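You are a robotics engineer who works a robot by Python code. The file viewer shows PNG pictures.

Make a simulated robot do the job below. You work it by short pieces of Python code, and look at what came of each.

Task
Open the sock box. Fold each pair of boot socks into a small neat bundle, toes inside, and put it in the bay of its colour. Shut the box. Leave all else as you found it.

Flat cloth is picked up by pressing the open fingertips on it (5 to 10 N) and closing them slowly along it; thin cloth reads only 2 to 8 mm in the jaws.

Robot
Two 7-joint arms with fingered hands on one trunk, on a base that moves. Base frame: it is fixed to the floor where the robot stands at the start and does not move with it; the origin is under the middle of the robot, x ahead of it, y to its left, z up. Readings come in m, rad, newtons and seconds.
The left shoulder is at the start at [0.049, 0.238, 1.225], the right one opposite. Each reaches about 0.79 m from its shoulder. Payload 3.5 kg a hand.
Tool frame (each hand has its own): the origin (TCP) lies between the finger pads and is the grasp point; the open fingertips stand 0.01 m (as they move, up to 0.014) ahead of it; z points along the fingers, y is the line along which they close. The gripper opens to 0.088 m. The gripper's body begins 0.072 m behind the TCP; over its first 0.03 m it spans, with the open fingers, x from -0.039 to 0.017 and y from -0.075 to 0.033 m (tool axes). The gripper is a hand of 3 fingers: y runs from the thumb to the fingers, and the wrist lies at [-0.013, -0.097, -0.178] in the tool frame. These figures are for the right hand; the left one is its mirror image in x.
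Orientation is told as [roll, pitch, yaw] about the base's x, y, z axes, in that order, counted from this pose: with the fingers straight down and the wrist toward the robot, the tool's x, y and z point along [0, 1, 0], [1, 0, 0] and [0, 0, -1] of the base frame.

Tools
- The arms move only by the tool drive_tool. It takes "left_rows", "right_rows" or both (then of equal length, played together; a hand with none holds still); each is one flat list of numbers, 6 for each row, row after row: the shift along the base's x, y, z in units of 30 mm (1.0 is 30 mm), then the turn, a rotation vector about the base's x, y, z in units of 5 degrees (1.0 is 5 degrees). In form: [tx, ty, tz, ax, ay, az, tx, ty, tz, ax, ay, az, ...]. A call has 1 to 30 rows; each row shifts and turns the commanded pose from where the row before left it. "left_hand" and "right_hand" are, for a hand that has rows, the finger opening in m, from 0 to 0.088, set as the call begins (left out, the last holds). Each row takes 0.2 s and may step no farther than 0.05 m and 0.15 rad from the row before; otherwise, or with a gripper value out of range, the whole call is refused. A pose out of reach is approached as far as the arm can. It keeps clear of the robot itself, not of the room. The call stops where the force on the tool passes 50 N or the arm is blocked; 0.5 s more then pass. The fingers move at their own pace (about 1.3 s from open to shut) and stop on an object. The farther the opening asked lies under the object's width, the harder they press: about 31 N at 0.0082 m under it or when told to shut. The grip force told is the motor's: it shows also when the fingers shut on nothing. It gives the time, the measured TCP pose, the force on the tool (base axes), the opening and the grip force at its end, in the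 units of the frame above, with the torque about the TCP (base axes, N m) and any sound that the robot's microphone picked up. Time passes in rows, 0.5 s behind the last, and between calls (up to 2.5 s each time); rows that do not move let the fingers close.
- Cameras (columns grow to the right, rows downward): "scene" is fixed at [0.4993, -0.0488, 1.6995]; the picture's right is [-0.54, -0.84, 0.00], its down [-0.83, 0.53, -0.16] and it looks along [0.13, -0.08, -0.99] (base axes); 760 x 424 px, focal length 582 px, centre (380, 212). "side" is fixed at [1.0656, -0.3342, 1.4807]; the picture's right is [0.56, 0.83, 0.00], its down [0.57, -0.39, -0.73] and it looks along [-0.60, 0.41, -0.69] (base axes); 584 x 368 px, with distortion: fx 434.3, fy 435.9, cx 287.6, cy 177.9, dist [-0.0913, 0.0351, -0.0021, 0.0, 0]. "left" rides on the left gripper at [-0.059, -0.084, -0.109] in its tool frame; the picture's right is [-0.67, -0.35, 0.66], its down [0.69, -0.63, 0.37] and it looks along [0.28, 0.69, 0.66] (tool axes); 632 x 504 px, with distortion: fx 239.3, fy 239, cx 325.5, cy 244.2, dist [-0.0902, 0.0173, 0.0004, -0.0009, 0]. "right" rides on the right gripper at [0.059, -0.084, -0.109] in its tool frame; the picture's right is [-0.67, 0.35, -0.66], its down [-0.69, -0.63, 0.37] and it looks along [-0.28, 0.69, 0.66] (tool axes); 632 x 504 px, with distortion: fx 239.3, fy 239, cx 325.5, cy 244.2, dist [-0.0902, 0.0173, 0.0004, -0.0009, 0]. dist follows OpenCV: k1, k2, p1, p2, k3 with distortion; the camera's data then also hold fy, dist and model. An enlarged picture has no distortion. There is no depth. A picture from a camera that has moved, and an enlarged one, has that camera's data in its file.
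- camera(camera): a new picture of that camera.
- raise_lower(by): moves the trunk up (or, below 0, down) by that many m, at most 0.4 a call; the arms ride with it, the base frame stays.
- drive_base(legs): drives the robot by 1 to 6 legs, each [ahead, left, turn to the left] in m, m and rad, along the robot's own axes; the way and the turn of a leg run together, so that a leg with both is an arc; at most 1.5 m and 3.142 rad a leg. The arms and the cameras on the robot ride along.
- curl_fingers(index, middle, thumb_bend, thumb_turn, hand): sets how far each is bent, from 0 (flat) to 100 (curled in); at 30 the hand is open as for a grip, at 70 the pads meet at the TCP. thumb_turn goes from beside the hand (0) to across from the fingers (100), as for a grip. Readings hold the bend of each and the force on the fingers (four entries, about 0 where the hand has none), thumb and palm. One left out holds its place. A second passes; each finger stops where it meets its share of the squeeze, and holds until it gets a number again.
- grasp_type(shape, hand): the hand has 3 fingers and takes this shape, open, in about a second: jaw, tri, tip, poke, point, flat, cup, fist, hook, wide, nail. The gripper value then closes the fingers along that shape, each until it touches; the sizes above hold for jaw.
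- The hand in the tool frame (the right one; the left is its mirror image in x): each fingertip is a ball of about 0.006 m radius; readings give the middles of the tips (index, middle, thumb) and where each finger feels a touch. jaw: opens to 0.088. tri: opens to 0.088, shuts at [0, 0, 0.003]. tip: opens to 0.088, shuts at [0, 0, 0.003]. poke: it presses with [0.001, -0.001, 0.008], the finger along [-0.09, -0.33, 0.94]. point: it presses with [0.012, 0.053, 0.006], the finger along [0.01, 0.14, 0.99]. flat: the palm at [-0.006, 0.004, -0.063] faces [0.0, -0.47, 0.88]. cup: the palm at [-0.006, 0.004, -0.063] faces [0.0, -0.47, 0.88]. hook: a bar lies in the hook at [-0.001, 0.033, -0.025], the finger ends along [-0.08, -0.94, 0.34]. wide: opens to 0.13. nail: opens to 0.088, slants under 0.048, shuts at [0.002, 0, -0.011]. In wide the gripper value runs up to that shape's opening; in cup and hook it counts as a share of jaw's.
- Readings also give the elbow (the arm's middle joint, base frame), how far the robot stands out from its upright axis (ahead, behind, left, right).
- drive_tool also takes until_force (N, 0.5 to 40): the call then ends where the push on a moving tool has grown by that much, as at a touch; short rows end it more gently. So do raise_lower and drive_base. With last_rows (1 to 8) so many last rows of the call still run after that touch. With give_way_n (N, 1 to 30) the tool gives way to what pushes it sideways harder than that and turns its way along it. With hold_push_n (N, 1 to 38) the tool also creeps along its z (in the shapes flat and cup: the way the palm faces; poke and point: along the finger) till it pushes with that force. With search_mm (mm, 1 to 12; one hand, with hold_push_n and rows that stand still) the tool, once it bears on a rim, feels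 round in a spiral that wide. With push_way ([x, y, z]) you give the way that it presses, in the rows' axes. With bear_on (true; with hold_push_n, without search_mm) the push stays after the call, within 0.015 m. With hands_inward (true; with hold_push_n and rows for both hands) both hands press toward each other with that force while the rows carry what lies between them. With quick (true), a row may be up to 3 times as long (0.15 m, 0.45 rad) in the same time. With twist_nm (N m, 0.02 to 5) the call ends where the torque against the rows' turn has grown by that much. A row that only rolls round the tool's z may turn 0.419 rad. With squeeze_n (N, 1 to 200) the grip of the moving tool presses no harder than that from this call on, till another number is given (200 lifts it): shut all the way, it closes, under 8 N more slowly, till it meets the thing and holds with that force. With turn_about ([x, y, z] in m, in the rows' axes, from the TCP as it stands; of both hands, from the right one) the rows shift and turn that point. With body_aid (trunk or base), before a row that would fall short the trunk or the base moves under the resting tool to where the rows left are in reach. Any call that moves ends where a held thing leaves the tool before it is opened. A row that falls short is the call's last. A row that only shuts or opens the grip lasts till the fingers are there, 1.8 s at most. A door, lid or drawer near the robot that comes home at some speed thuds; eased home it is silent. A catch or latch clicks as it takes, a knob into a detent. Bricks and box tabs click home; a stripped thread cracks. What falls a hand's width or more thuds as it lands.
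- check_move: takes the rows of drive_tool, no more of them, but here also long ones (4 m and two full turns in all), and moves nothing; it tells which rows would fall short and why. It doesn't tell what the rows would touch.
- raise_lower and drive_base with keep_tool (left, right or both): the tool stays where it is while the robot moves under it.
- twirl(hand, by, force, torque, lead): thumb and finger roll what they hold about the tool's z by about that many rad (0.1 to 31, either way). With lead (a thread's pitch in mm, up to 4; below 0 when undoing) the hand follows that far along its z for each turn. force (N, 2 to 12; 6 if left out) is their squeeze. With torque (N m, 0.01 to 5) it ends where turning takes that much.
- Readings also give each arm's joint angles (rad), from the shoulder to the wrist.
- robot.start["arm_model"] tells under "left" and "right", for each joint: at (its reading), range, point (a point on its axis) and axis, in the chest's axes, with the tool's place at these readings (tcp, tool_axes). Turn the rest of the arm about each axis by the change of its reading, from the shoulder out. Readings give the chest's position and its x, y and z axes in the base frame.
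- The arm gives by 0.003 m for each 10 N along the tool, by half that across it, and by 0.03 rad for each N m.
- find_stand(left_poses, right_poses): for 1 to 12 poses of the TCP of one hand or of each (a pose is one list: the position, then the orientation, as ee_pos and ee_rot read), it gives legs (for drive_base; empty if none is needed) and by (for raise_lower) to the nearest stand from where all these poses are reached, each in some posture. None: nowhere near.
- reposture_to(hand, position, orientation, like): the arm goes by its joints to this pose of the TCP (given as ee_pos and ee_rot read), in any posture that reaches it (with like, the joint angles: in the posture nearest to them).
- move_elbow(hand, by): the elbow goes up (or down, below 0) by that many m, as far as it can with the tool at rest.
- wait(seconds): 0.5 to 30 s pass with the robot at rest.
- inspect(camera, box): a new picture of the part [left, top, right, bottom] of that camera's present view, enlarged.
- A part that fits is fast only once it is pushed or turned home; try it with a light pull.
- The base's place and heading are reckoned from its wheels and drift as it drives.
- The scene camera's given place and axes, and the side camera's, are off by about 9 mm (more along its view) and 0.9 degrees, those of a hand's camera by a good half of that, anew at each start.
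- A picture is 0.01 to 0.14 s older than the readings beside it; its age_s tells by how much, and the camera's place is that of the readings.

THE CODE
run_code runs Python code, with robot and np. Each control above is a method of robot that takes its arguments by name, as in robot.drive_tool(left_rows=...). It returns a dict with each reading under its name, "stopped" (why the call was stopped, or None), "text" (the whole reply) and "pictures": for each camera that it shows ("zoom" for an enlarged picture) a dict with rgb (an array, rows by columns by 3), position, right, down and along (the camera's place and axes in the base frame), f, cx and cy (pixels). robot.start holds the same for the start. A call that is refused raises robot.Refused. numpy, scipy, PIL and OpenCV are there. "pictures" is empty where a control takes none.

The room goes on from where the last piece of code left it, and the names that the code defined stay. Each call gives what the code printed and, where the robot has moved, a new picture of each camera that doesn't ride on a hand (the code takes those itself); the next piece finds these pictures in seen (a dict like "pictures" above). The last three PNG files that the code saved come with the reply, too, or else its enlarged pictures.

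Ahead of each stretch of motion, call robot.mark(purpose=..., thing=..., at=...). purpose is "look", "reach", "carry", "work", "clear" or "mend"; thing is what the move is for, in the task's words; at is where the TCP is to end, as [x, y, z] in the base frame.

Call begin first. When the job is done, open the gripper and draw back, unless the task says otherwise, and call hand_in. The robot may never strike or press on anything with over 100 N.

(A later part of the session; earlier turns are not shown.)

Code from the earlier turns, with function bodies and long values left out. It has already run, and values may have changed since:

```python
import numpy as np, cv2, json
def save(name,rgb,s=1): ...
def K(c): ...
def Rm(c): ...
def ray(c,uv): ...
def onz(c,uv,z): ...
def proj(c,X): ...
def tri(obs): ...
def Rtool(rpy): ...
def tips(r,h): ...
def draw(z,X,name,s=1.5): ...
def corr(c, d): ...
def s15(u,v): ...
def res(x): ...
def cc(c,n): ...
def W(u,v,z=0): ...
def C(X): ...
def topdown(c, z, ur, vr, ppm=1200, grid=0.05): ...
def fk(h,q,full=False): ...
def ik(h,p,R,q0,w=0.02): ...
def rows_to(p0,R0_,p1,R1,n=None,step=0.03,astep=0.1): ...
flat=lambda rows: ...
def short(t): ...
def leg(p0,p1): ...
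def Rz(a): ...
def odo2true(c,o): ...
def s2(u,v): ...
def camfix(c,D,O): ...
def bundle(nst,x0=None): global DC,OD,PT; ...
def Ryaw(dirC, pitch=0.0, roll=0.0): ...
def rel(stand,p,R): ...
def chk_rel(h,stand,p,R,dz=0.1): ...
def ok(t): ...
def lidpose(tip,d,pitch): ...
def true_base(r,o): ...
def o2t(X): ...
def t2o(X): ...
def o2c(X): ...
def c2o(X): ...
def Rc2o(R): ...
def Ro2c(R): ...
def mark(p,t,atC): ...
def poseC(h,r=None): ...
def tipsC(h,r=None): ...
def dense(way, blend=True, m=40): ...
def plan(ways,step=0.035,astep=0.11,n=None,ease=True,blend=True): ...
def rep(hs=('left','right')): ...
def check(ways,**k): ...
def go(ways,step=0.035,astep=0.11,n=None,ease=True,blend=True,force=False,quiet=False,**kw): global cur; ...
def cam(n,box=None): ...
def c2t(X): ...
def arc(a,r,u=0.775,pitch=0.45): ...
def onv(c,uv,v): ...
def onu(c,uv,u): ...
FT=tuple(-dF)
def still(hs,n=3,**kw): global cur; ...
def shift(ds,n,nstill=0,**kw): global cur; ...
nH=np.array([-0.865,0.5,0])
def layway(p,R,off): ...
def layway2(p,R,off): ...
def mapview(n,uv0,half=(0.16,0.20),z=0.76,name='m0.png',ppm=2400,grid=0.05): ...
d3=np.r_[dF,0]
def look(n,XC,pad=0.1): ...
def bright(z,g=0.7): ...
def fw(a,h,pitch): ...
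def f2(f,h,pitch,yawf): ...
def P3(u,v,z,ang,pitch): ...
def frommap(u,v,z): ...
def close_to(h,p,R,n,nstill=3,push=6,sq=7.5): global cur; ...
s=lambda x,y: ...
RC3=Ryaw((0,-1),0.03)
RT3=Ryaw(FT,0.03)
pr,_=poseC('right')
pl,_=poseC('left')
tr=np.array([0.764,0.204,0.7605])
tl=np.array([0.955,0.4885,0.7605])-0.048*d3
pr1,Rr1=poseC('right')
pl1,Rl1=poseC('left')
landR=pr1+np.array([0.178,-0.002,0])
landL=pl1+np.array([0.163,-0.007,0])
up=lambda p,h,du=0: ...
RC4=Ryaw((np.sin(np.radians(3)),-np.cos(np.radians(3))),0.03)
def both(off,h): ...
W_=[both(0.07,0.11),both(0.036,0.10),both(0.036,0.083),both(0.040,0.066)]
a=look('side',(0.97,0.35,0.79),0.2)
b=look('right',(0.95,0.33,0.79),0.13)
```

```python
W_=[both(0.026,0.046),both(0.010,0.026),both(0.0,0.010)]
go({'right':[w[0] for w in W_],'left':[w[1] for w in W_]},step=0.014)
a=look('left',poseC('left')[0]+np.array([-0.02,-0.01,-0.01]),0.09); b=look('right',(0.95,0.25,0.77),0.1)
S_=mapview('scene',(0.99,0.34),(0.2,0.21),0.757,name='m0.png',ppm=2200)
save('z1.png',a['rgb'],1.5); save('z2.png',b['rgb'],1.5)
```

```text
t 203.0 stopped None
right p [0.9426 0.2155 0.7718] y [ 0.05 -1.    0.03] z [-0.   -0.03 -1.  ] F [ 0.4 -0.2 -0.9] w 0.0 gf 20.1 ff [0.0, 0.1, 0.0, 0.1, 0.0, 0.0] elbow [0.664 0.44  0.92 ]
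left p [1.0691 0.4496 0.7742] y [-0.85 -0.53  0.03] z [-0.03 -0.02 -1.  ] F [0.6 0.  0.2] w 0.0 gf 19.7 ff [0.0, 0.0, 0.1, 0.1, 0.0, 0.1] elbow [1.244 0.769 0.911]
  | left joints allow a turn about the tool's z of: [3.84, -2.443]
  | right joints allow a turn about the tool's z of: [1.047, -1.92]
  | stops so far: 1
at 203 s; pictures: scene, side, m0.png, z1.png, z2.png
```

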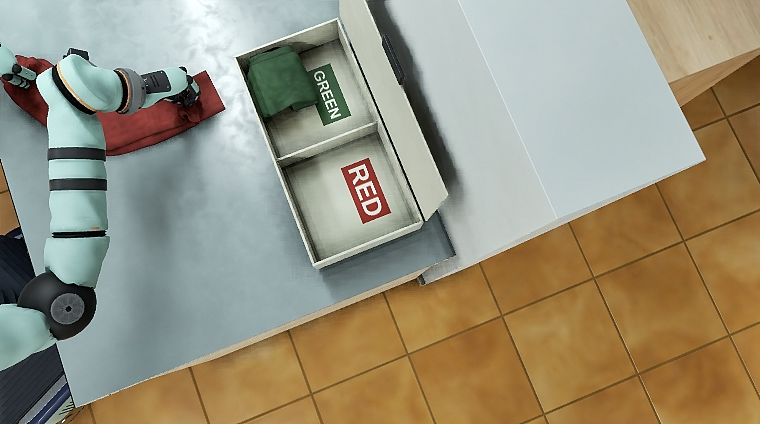

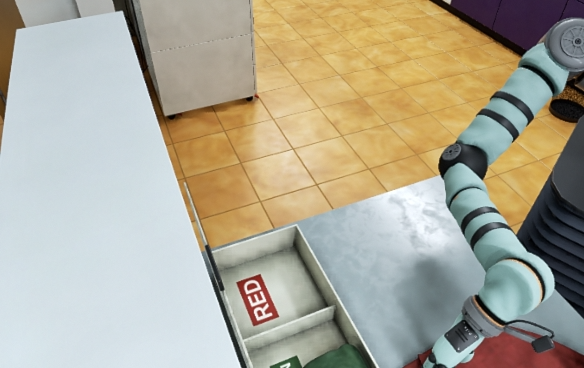

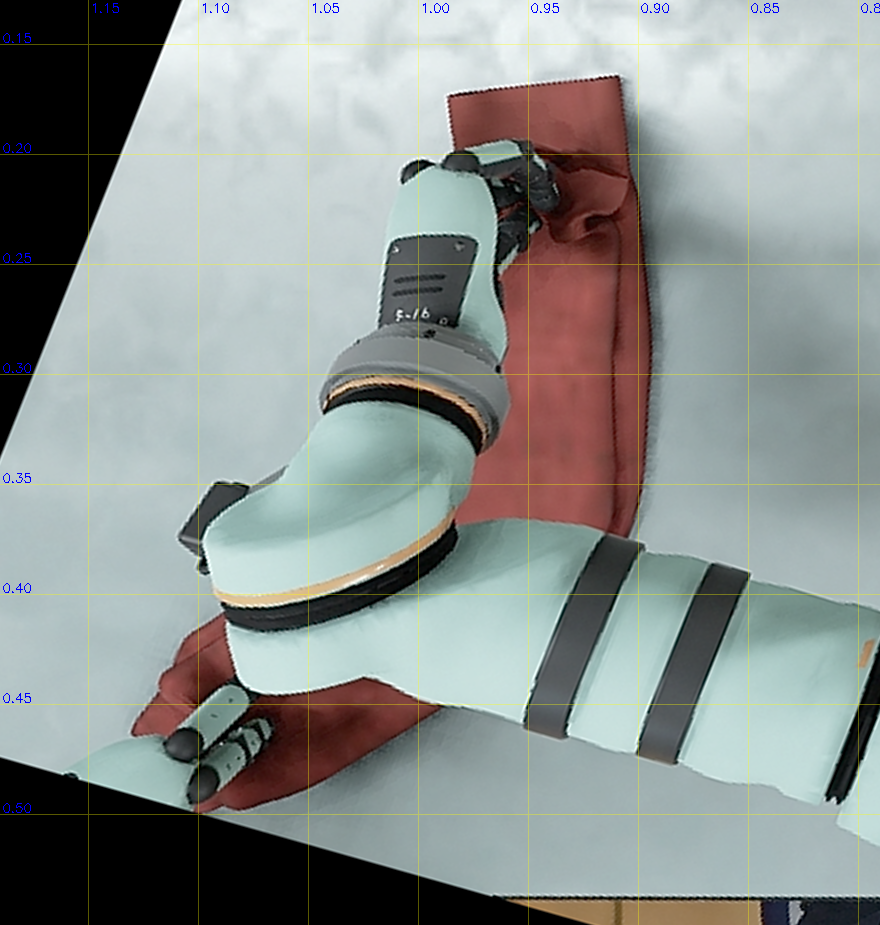

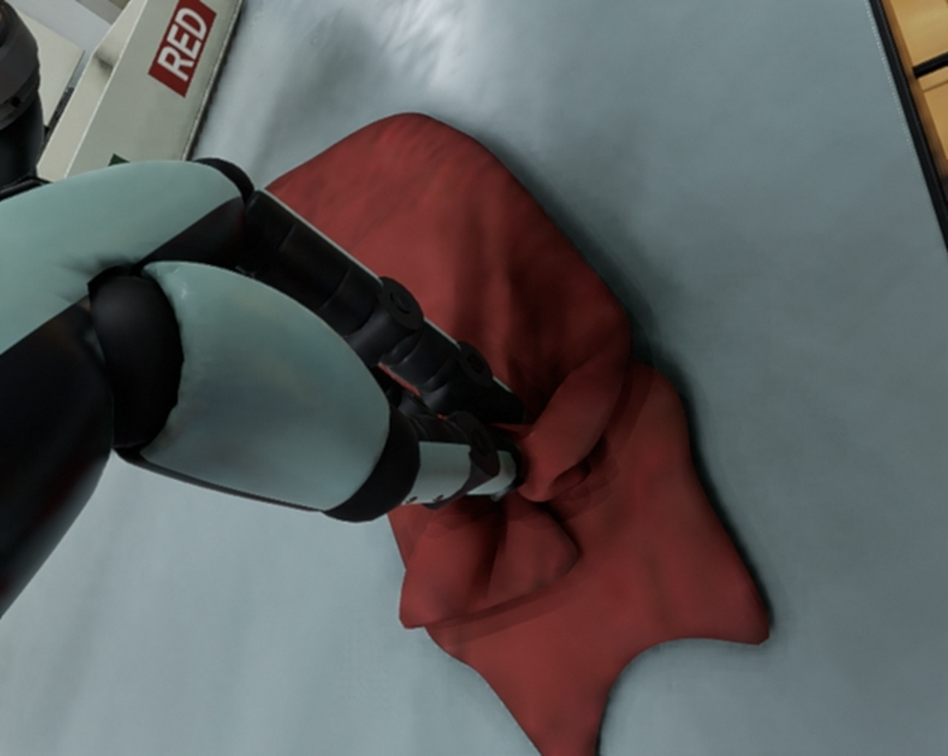

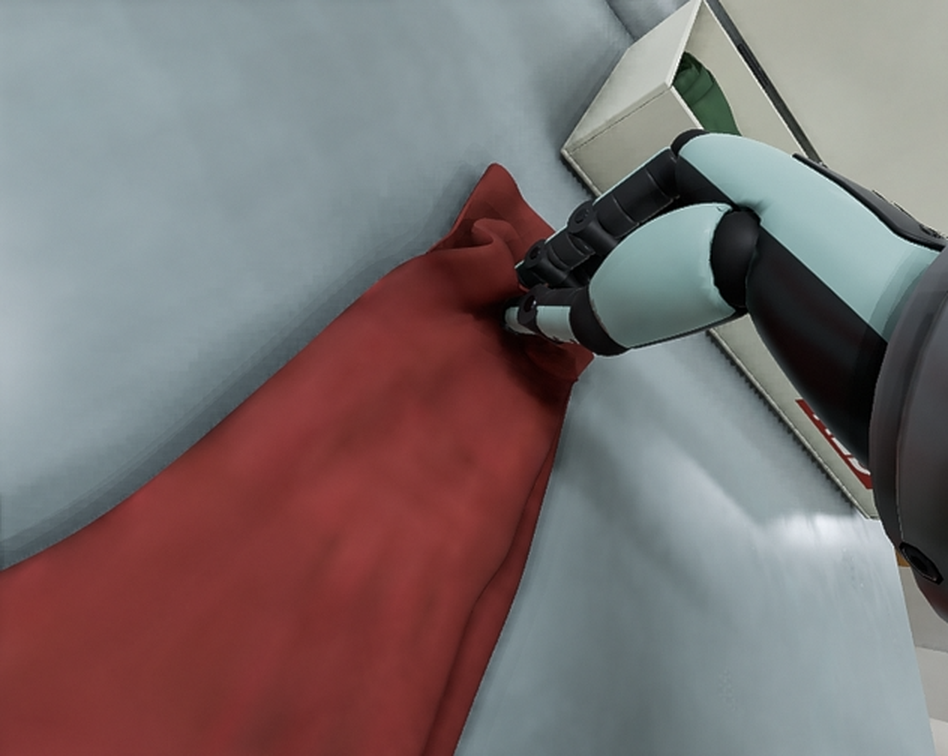

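```python
shift({'right':(-0.005,0,-0.009),'left':(0,0,-0.0115)},2,until_force=3)
mark('clear','near red sock',(0.938,0.2,0.80))
shift({'right':(0,-0.017,0),'left':tuple(0.017*d3)},4,nstill=1,hold_push_n=4,left_hand=0.046,right_hand=0.046)
print(tipsC('right'),tipsC('left'))
a=look('left',poseC('left')[0]+np.array([-0.01,-0.01,-0.01]),0.09); b=look('right',(0.945,0.22,0.77),0.09)
S_=mapview('scene',(0.99,0.34),(0.2,0.21),0.757,name='m0.png',ppm=2200)
save('z1.png',a['rgb'],1.5); save('z2.png',b['rgb'],1.5)
```

```text
t 204.3 stopped stopped in row 2 (left hand): the force on the tool changed by as much as was asked; the commanded pose now lies on the row's line, as far along as the tool got
right p [0.9402 0.2147 0.765 ] y [ 0.05 -1.    0.03] z [-0.   -0.03 -1.  ] F [ 0.  -0.1  0.7] w 0.0 gf 19.8 ff [0.0, 0.0, 0.1, 0.0, 0.1, 0.0] elbow [0.662 0.44  0.916]
left p [1.0675 0.4488 0.7648] y [-0.85 -0.53  0.03] z [-0.03 -0.02 -1.  ] F [ 0.3 -1.1  1.9] w 0.0 gf 20.2 ff [0.0, 0.0, 0.0, 0.0, 0.0, 0.1] elbow [1.242 0.768 0.907]
  | left joints allow a turn about the tool's z of: [3.84, -2.443]
  | right joints allow a turn about the tool's z of: [1.047, -1.92]
  | stops so far: 1
  | stopped in row 2 (left hand): the force on the tool changed by as much as was asked; the commanded pose now lies on the row's line, as far along as the tool got
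t 205.8 stopped None
right p [0.9402 0.1966 0.7661] y [ 0.05 -1.    0.03] z [-0.   -0.03 -1.  ] F [-0.5  0.1  0.4] w 0.0467 gf 0.1 ff [0.0, 0.1, 0.0, 0.0, 0.1, 0.0] elbow [0.669 0.436 0.923]
left p [1.0835 0.4574 0.7665] y [-0.85 -0.53  0.03] z [-0.03 -0.02 -1.  ] F [-0.8 -0.2  0.4] w 0.0473 gf 0.1 ff [0.1, 0.0, 0.0, 0.0, 0.1, 0.0] elbow [1.248 0.78  0.908]
  | left joints allow a turn about the tool's z of: [3.84, -2.443]
  | right joints allow a turn about the tool's z of: [0.873, -1.745]
  | stops so far: 1
[[0.9467 0.168  0.7636]
 [0.9325 0.1675 0.7638]
 [0.9391 0.2274 0.7633]] [[1.0561 0.4462 0.7643]
 [1.0631 0.4349 0.7653]
 [1.1089 0.473  0.7641]]
at 206 s; pictures: scene, side, m0.png, z1.png, z2.png
```

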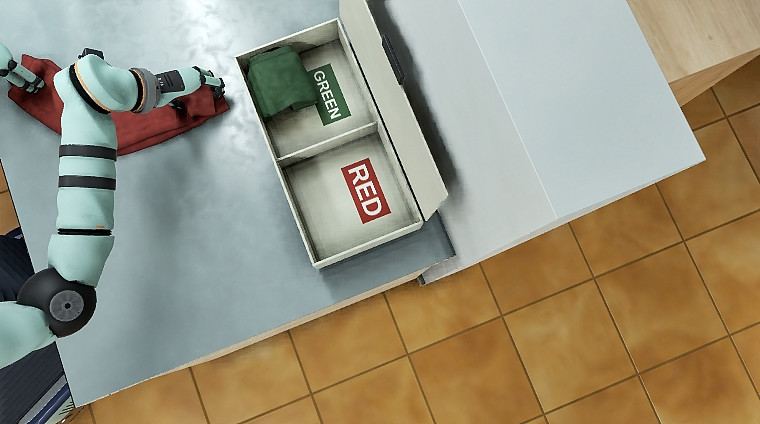

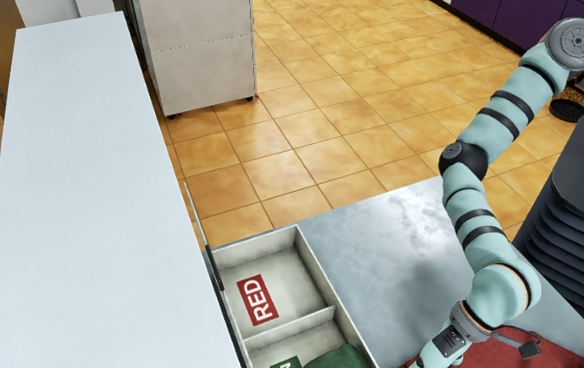

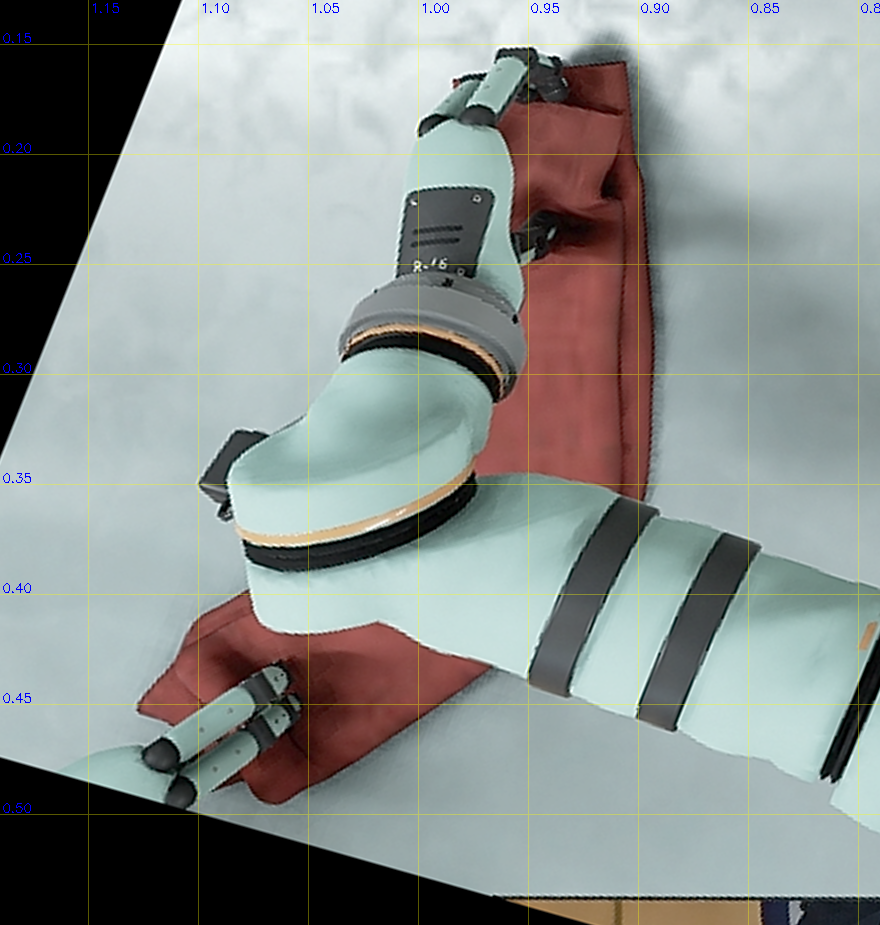

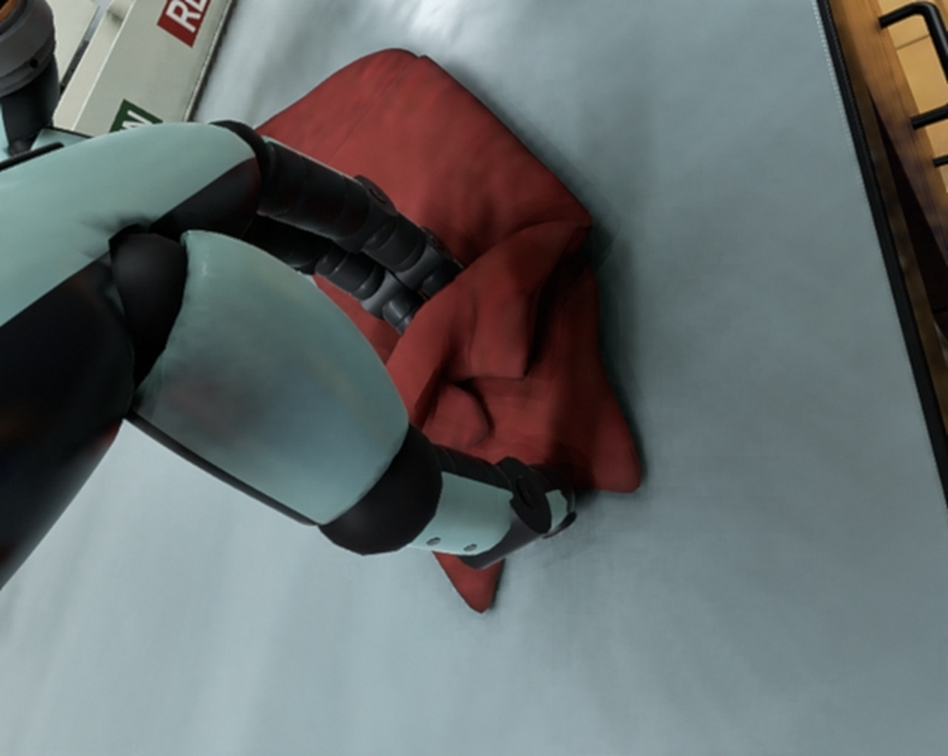

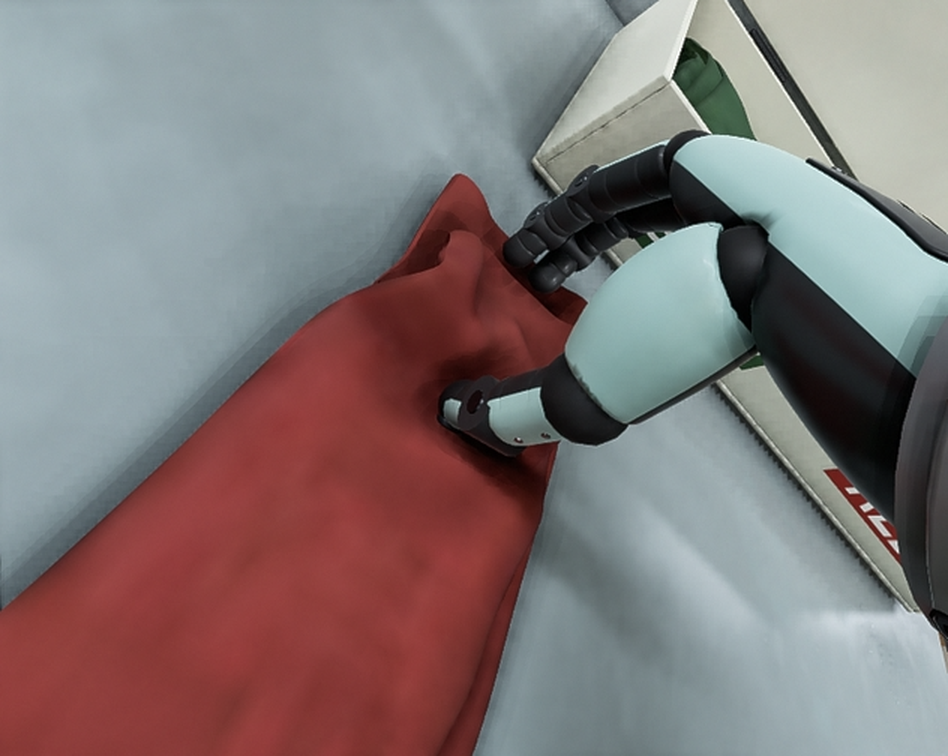

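```python
mark('clear','red socks',(0.77,0.28,0.85))
go({'right':[P3(0.94,0.197,0.80,3,0.03),P3(0.90,0.215,0.835,3,0.1),P3(0.77,0.28,0.85,3,0.25)]},step=0.032)
S_=mapview('scene',(0.99,0.34),(0.2,0.21),0.759,name='m0.png',ppm=2400)
L_=cam('left'); L_['rgb']=np.clip(255*(L_['rgb']/255.)**0.7,0,255).astype(np.uint8)
save('m1.png',topdown(L_,0.757,(0.98,1.18),(0.38,0.54),4500,0.02))
a=look('side',(0.95,0.35,0.76),0.2); save('z2.png',a['rgb'],1.6)
```

```text
t 208.4 stopped None
right p [0.7693 0.282  0.8493] y [ 0.05 -0.97  0.25] z [ 0.01 -0.25 -0.97] F [0.3 0.1 0. ] w 0.0465 gf 0.0 ff [0.1, 0.0, 0.1, 0.1, 0.0, 0.0] elbow [0.488 0.49  0.896]
  | right joints allow a turn about the tool's z of: [1.571, -5.585]
  | stops so far: 1
at 208 s; pictures: scene, side, m0.png, m1.png, z2.png
```

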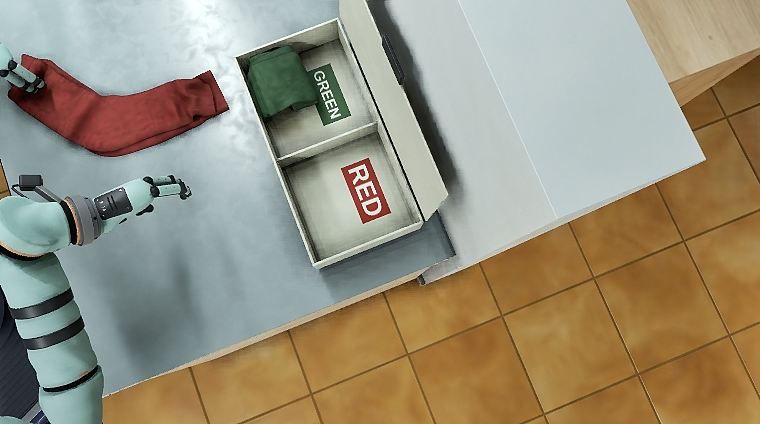

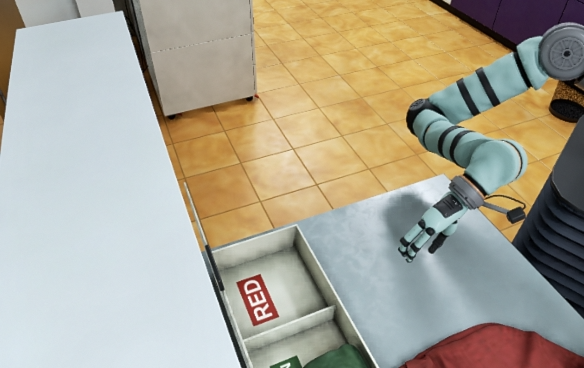

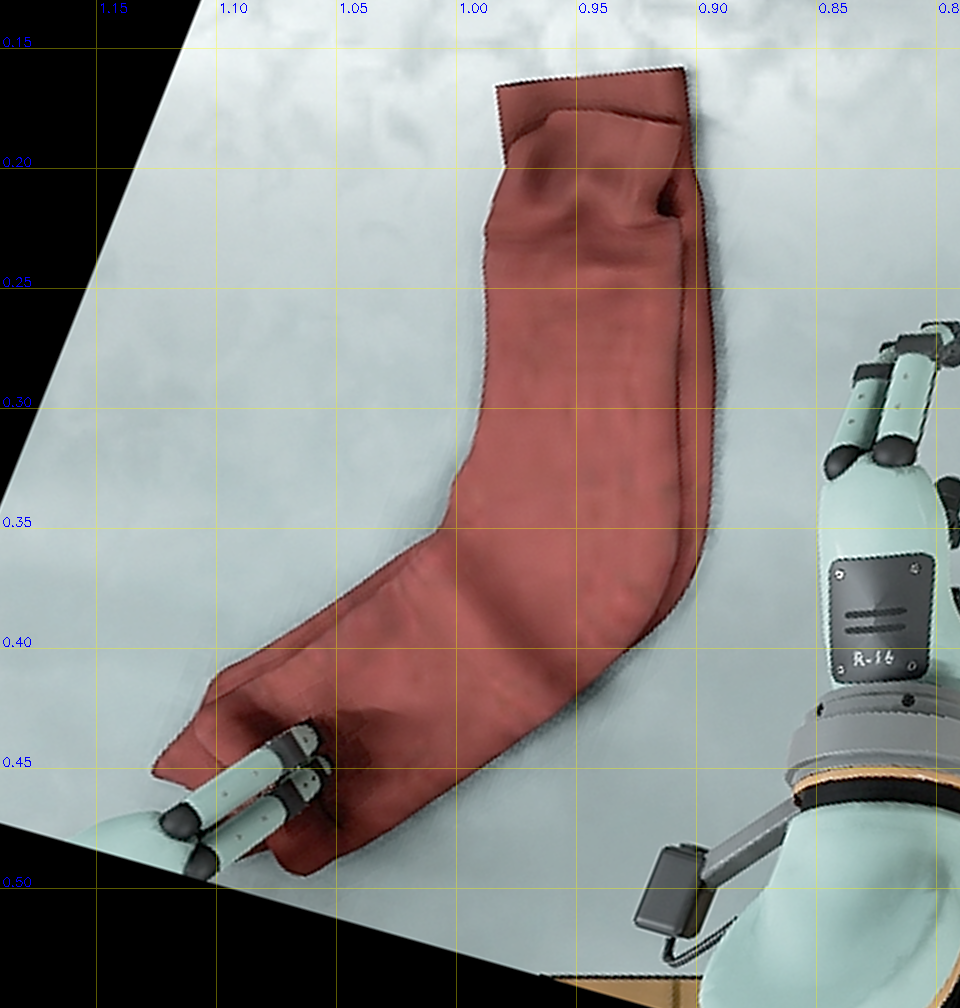

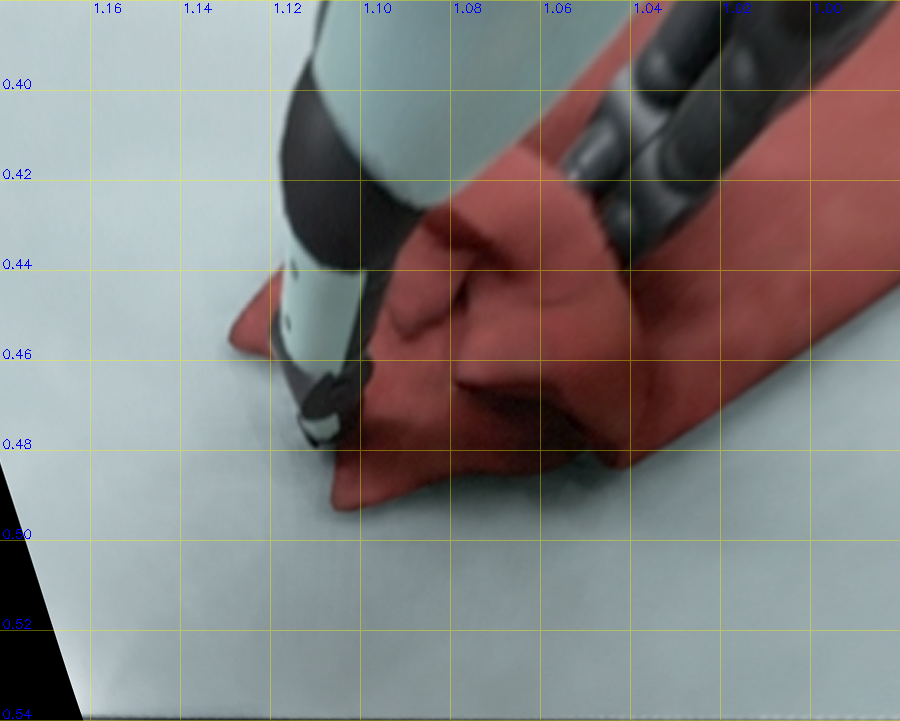

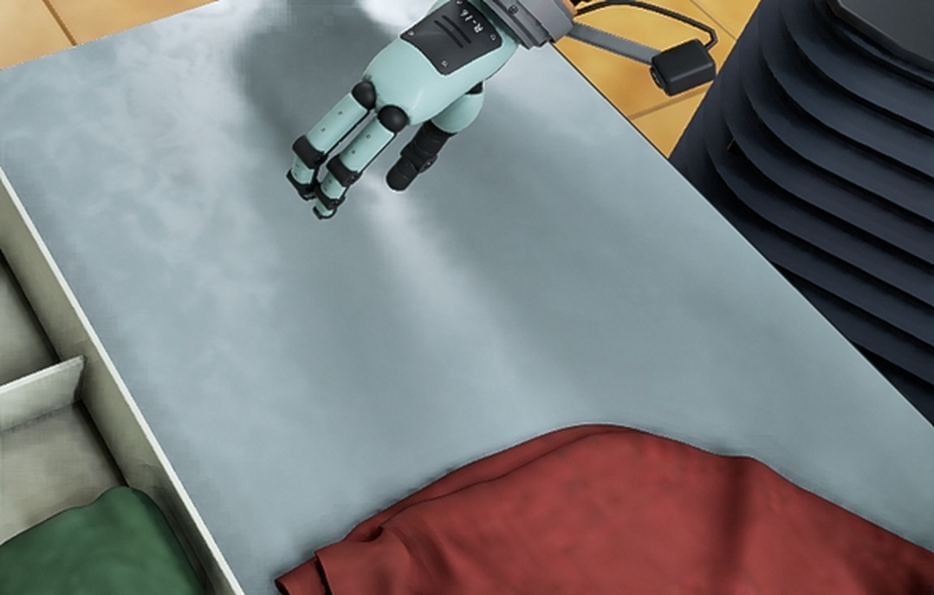

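```python
pl,_=poseC('left')
R7=Ryaw(FT,0.08)
t=pl+0.005*d3; t[2]=0.7605
mark('reach','toes of both red socks',tuple(t))
go({'left':[(t,R7)]},n=2,until_force=3)
still(['left'],2,hold_push_n=6)
print(tipsC('left'))
pl,_=poseC('left')
close_to('left',pl-0.019*d3,R7,6)
a=look('left',poseC('left')[0],0.07); save('z1.png',bright(a) if not isinstance(bright(a),dict) else bright(a)['rgb'],1.5)
S_=mapview('scene',(1.02,0.40),(0.14,0.13),0.759,name='m0.png',ppm=3000)
```

```text
t 209.5 stopped stopped in row 2 (left hand): the force on the tool changed by as much as was asked; the commanded pose now lies on the row's line, as far along as the tool got
left p [1.0846 0.4597 0.7618] y [-0.85 -0.53  0.06] z [-0.05 -0.03 -1.  ] F [-0.1  0.5  1.5] w 0.0452 gf 0.0 ff [0.0, 0.0, 0.0, 0.0, 0.1, 0.0] elbow [1.248 0.785 0.906]
  | left joints allow a turn about the tool's z of: [3.84, -2.443]
  | stops so far: 1
  | stopped in row 2 (left hand): the force on the tool changed by as much as was asked; the commanded pose now lies on the row's line, as far along as the tool got
t 210.4 stopped None
left p [1.0846 0.46   0.7614] y [-0.85 -0.53  0.06] z [-0.05 -0.03 -1.  ] F [ 1.2 -0.5  6.5] w 0.0456 gf 0.0 ff [0.1, 0.0, 0.1, 0.1, 2.9, 0.0] elbow [1.249 0.788 0.908]
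  | left_touch: [-, -, [-0.0026, -0.0327, 0.0097]]
  | left joints allow a turn about the tool's z of: [3.84, -2.443]
  | stops so far: 1
[[1.0572 0.4488 0.7599]
 [1.0642 0.4375 0.7609]
 [1.1099 0.4757 0.7583]]
t 212.7 stopped None
left p [1.0666 0.4482 0.7619] y [-0.85 -0.52  0.08] z [-0.07 -0.04 -1.  ] F [-1.4 -0.3  6.5] w 0.0001 gf 7.9 ff [0.0, 0.0, 0.0, 0.0, 0.1, 0.0] elbow [1.238 0.777 0.904]
  | left joints allow a turn about the tool's z of: [3.84, -2.443]
  | stops so far: 1
[[1.061  0.4501 0.7582]
 [1.0667 0.4376 0.7581]
 [1.077  0.4534 0.7563]] [[-0.0046, 0.0034, 0.004], [0.0091, 0.0051, 0.0042], [0.001, -0.012, 0.0046]]
at 213 s; pictures: scene, side, z1.png, m0.png
```

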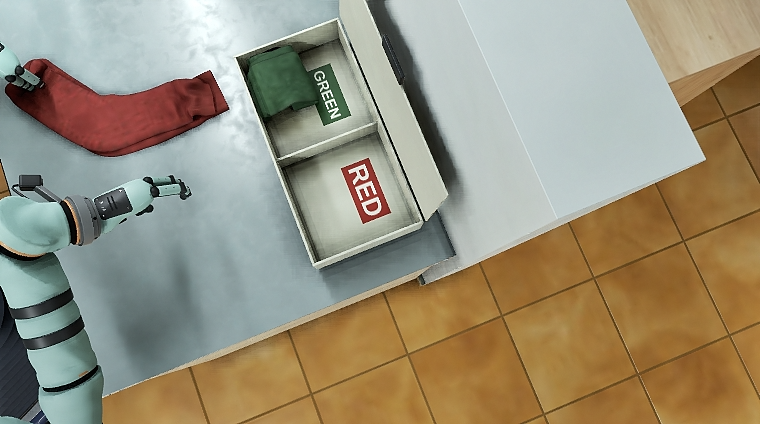

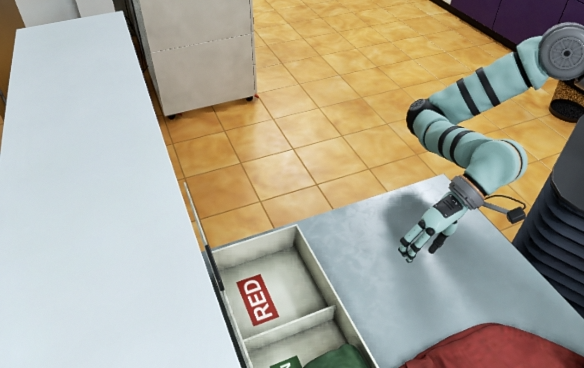

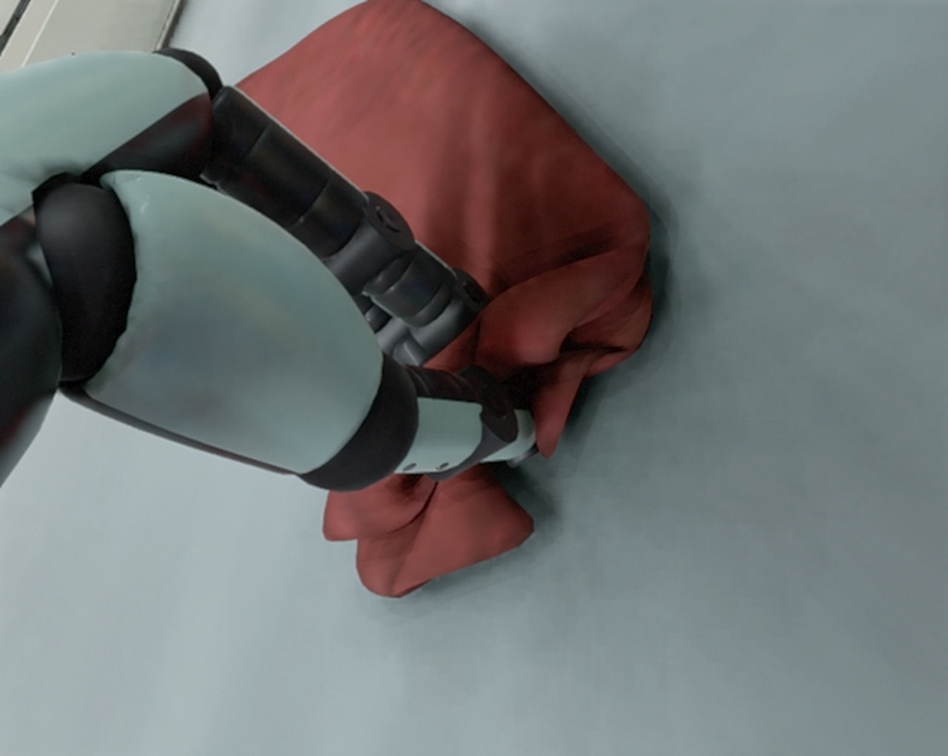

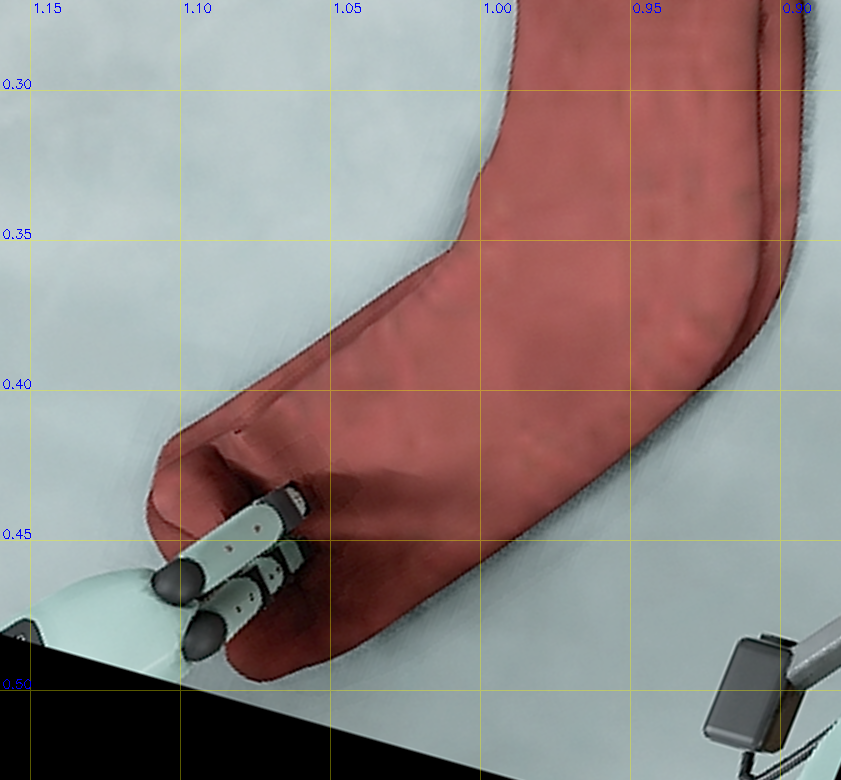

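```python
p0,_=poseC('left')
def F1(s,z,pitch):
    p=p0-s*d3; p[2]=z; return (p,Ryaw(FT,pitch))
mark('work','red socks (fold the toes over)',tuple(F1(0.107,0.783,0)[0]))
go({'left':[F1(0.004,0.782,0.02),F1(0.024,0.802,-0.14),F1(0.052,0.810,-0.32)]},step=0.012,squeeze_n=20,left_hand=0)
a=look('left',poseC('left')[0]+np.array([0,0,-0.02]),0.08); save('z1.png',bright(a) if not isinstance(bright(a),dict) else bright(a)['rgb'],1.5)
S_=mapview('scene',(1.02,0.40),(0.14,0.13),0.759,name='m0.png',ppm=3000)
b=look('right',(1.0,0.40,0.78),0.1); save('z2.png',b['rgb'],1.5)
```

```text
t 215.1 stopped None
left p [1.0242 0.4227 0.8091] y [-0.81 -0.5  -0.32] z [ 0.27  0.17 -0.95] F [-0.2  1.1 -0.4] w 0.0001 gf 20.0 ff [0.0, 0.1, 0.0, 0.1, 0.1, 0.0] elbow [1.21  0.673 0.976]
  | left joints allow a turn about the tool's z of: [1.222, -1.92]
  | stops so far: 1
at 215 s; pictures: scene, side, z1.png, m0.png, z2.png
```

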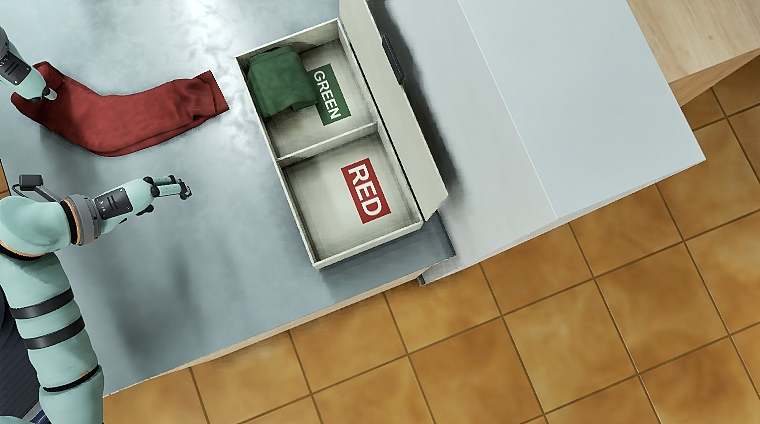

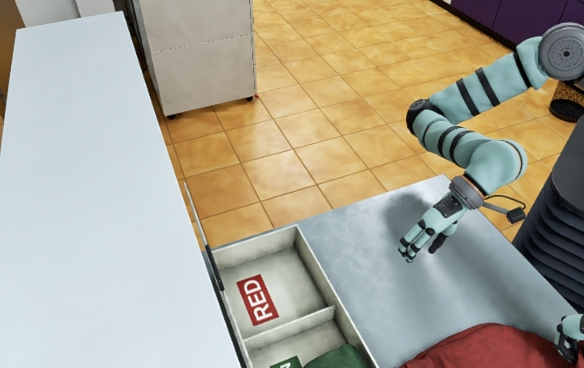

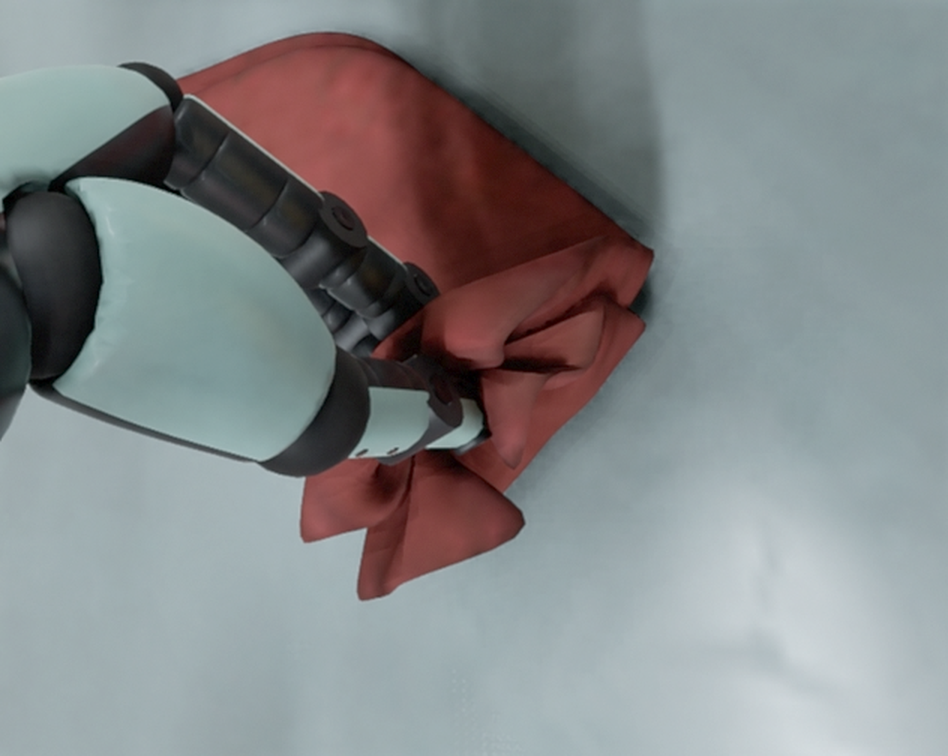

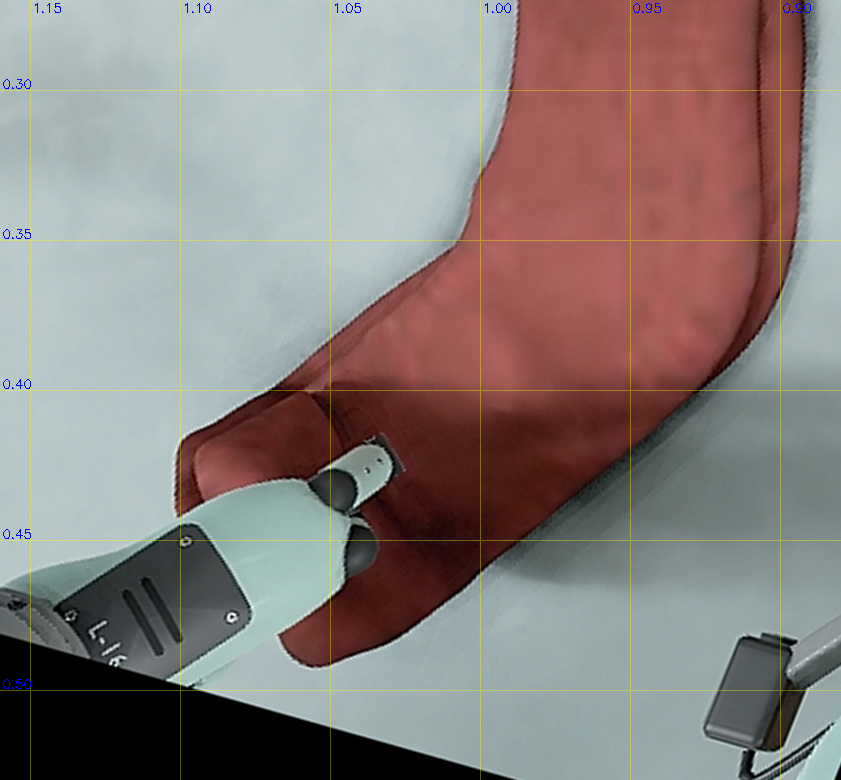

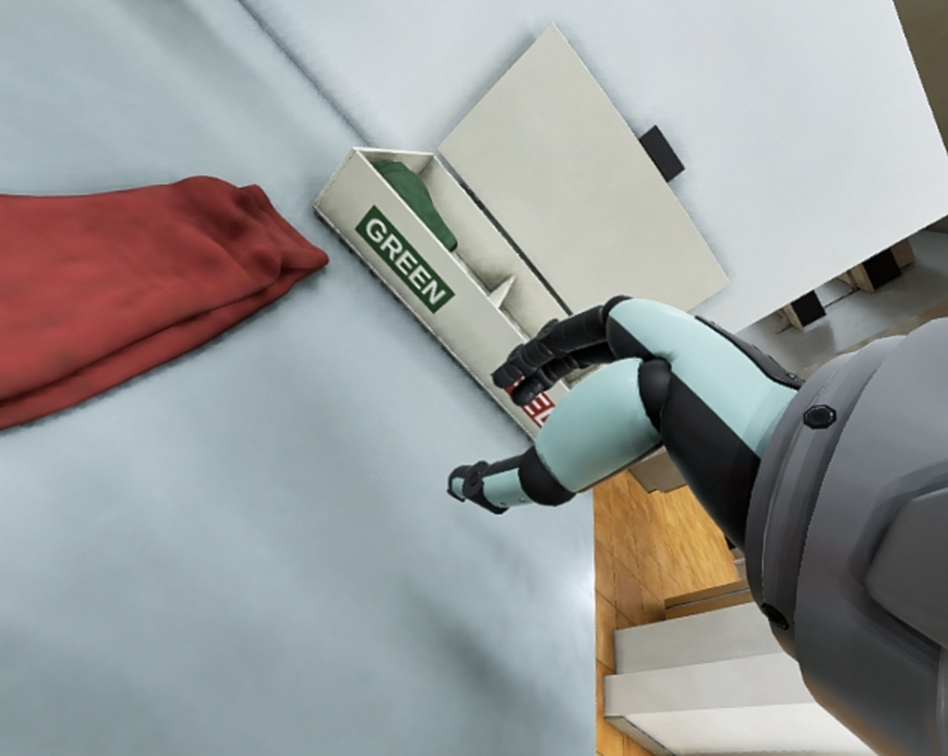

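```python
go({'left':[F1(0.083,0.803,-0.5),F1(0.110,0.783,-0.62)]},step=0.012)
a=look('left',poseC('left')[0]+np.array([0.02,0.01,-0.02]),0.08); save('z1.png',bright(a) if not isinstance(bright(a),dict) else bright(a)['rgb'],1.5)
S_=mapview('scene',(1.0,0.39),(0.14,0.13),0.765,name='m0.png',ppm=3000)
b=look('side',(0.98,0.39,0.78),0.1); save('z2.png',b['rgb'],1.5)
```

```text
t 217.0 stopped None
left p [0.9717 0.3878 0.7812] y [-0.69 -0.43 -0.58] z [ 0.49  0.3  -0.82] F [0.8 0.7 0.5] w 0.0001 gf 20.5 ff [0.0, 0.0, 0.1, 0.0, 0.0, 0.1] elbow [1.109 0.615 1.002]
  | left joints allow a turn about the tool's z of: [0.349, -1.047]
  | stops so far: 1
at 217 s; pictures: scene, side, z1.png, m0.png, z2.png
```

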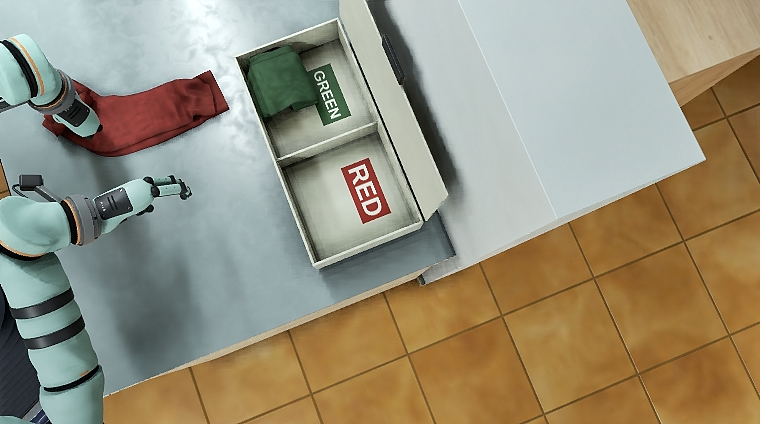

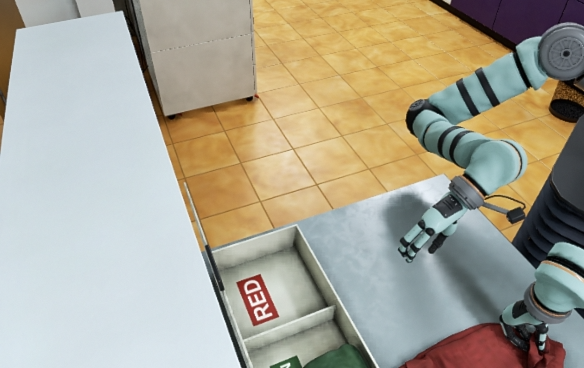

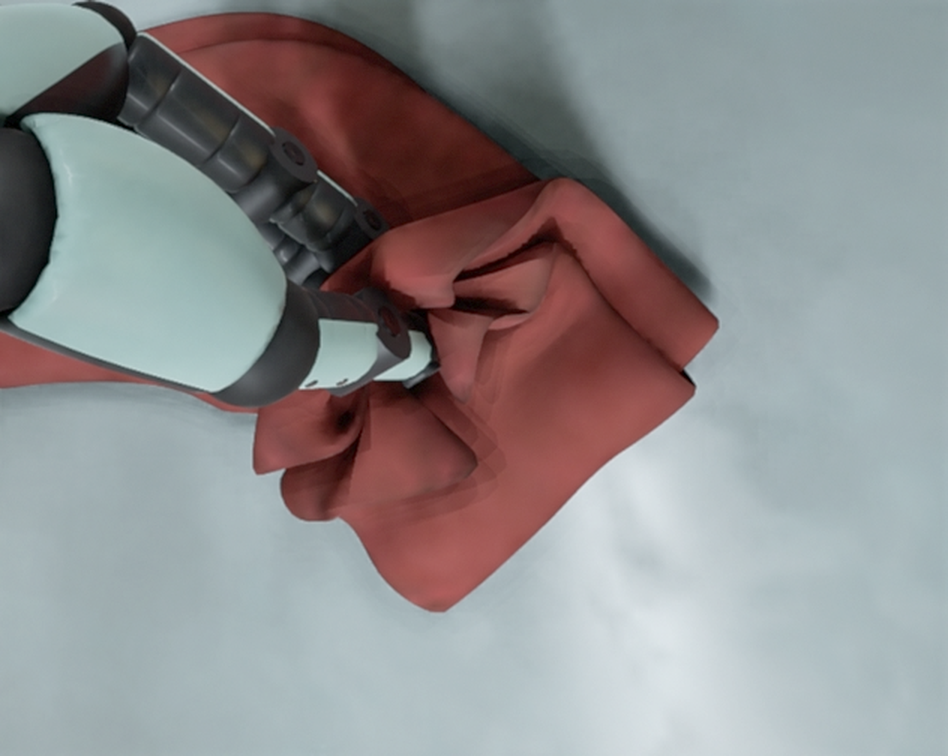

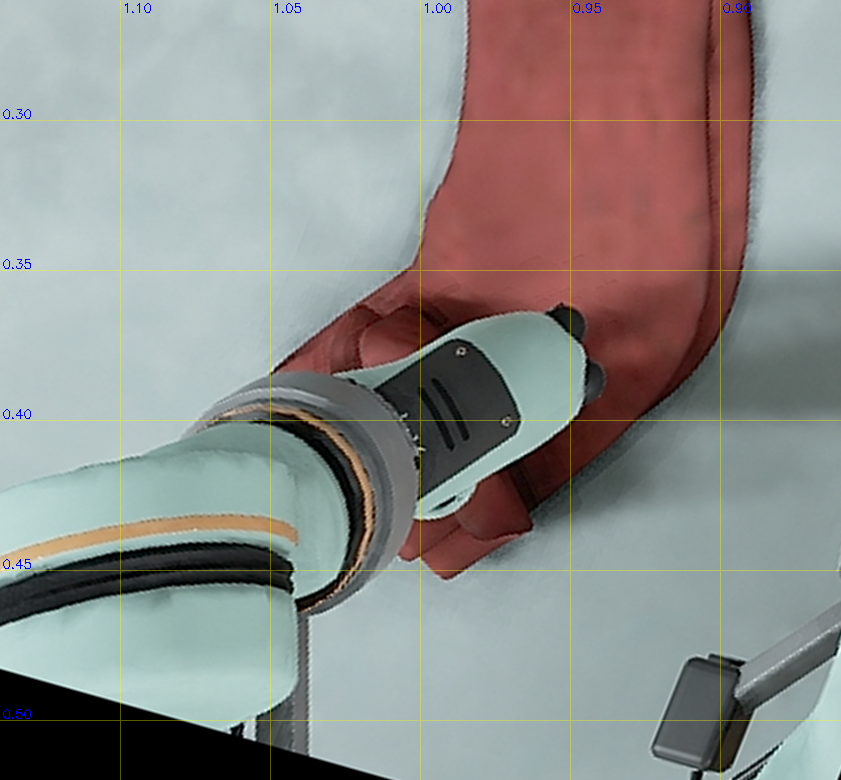

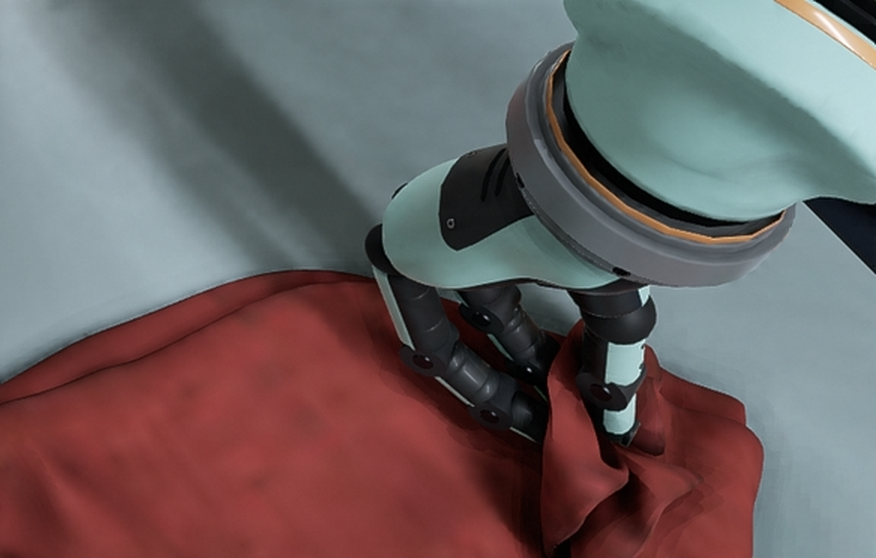

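```python
mark('clear','red socks',(0.965,0.385,0.82))
go({'left':[F1(0.112,0.787,-0.6)]},n=3,left_hand=0.044)
mark('reach','folded edge of the red socks',(1.015,0.415,0.768))
go({'left':[F1(0.120,0.812,-0.52),F1(0.095,0.835,-0.2),F1(0.058,0.815,0.22)]},step=0.025)
a=look('left',(1.0,0.405,0.77),0.08); save('z1.png',bright(a) if not isinstance(bright(a),dict) else bright(a)['rgb'],1.5)
S_=mapview('scene',(1.0,0.39),(0.14,0.13),0.765,name='m0.png',ppm=3000)
L_=cam('left'); L_['rgb']=np.clip(255*(L_['rgb']/255.)**0.7,0,255).astype(np.uint8)
save('m1.png',topdown(L_,0.762,(0.90,1.10),(0.32,0.50),4500,0.02))
```

```text
t 218.8 stopped None
left p [0.9722 0.3912 0.7877] y [-0.7  -0.43 -0.57] z [ 0.48  0.31 -0.82] F [0.4 0.2 0.1] w 0.044 gf 0.0 ff [0.0, 0.0, 0.1, 0.0, 0.0, 0.0] elbow [1.11  0.614 1.005]
  | left joints allow a turn about the tool's z of: [0.524, -1.047]
  | stops so far: 1
t 221.1 stopped None
left p [1.0184 0.4162 0.8155] y [-0.83 -0.51  0.23] z [-0.19 -0.13 -0.97] F [-0.3 -0.3 -0.1] w 0.044 gf 0.1 ff [0.0, 0.0, 0.0, 0.0, 0.0, 0.1] elbow [1.225 0.747 0.907]
  | left joints allow a turn about the tool's z of: [3.84, -2.269]
  | stops so far: 1
at 221 s; pictures: scene, side, z1.png, m0.png, m1.png
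```

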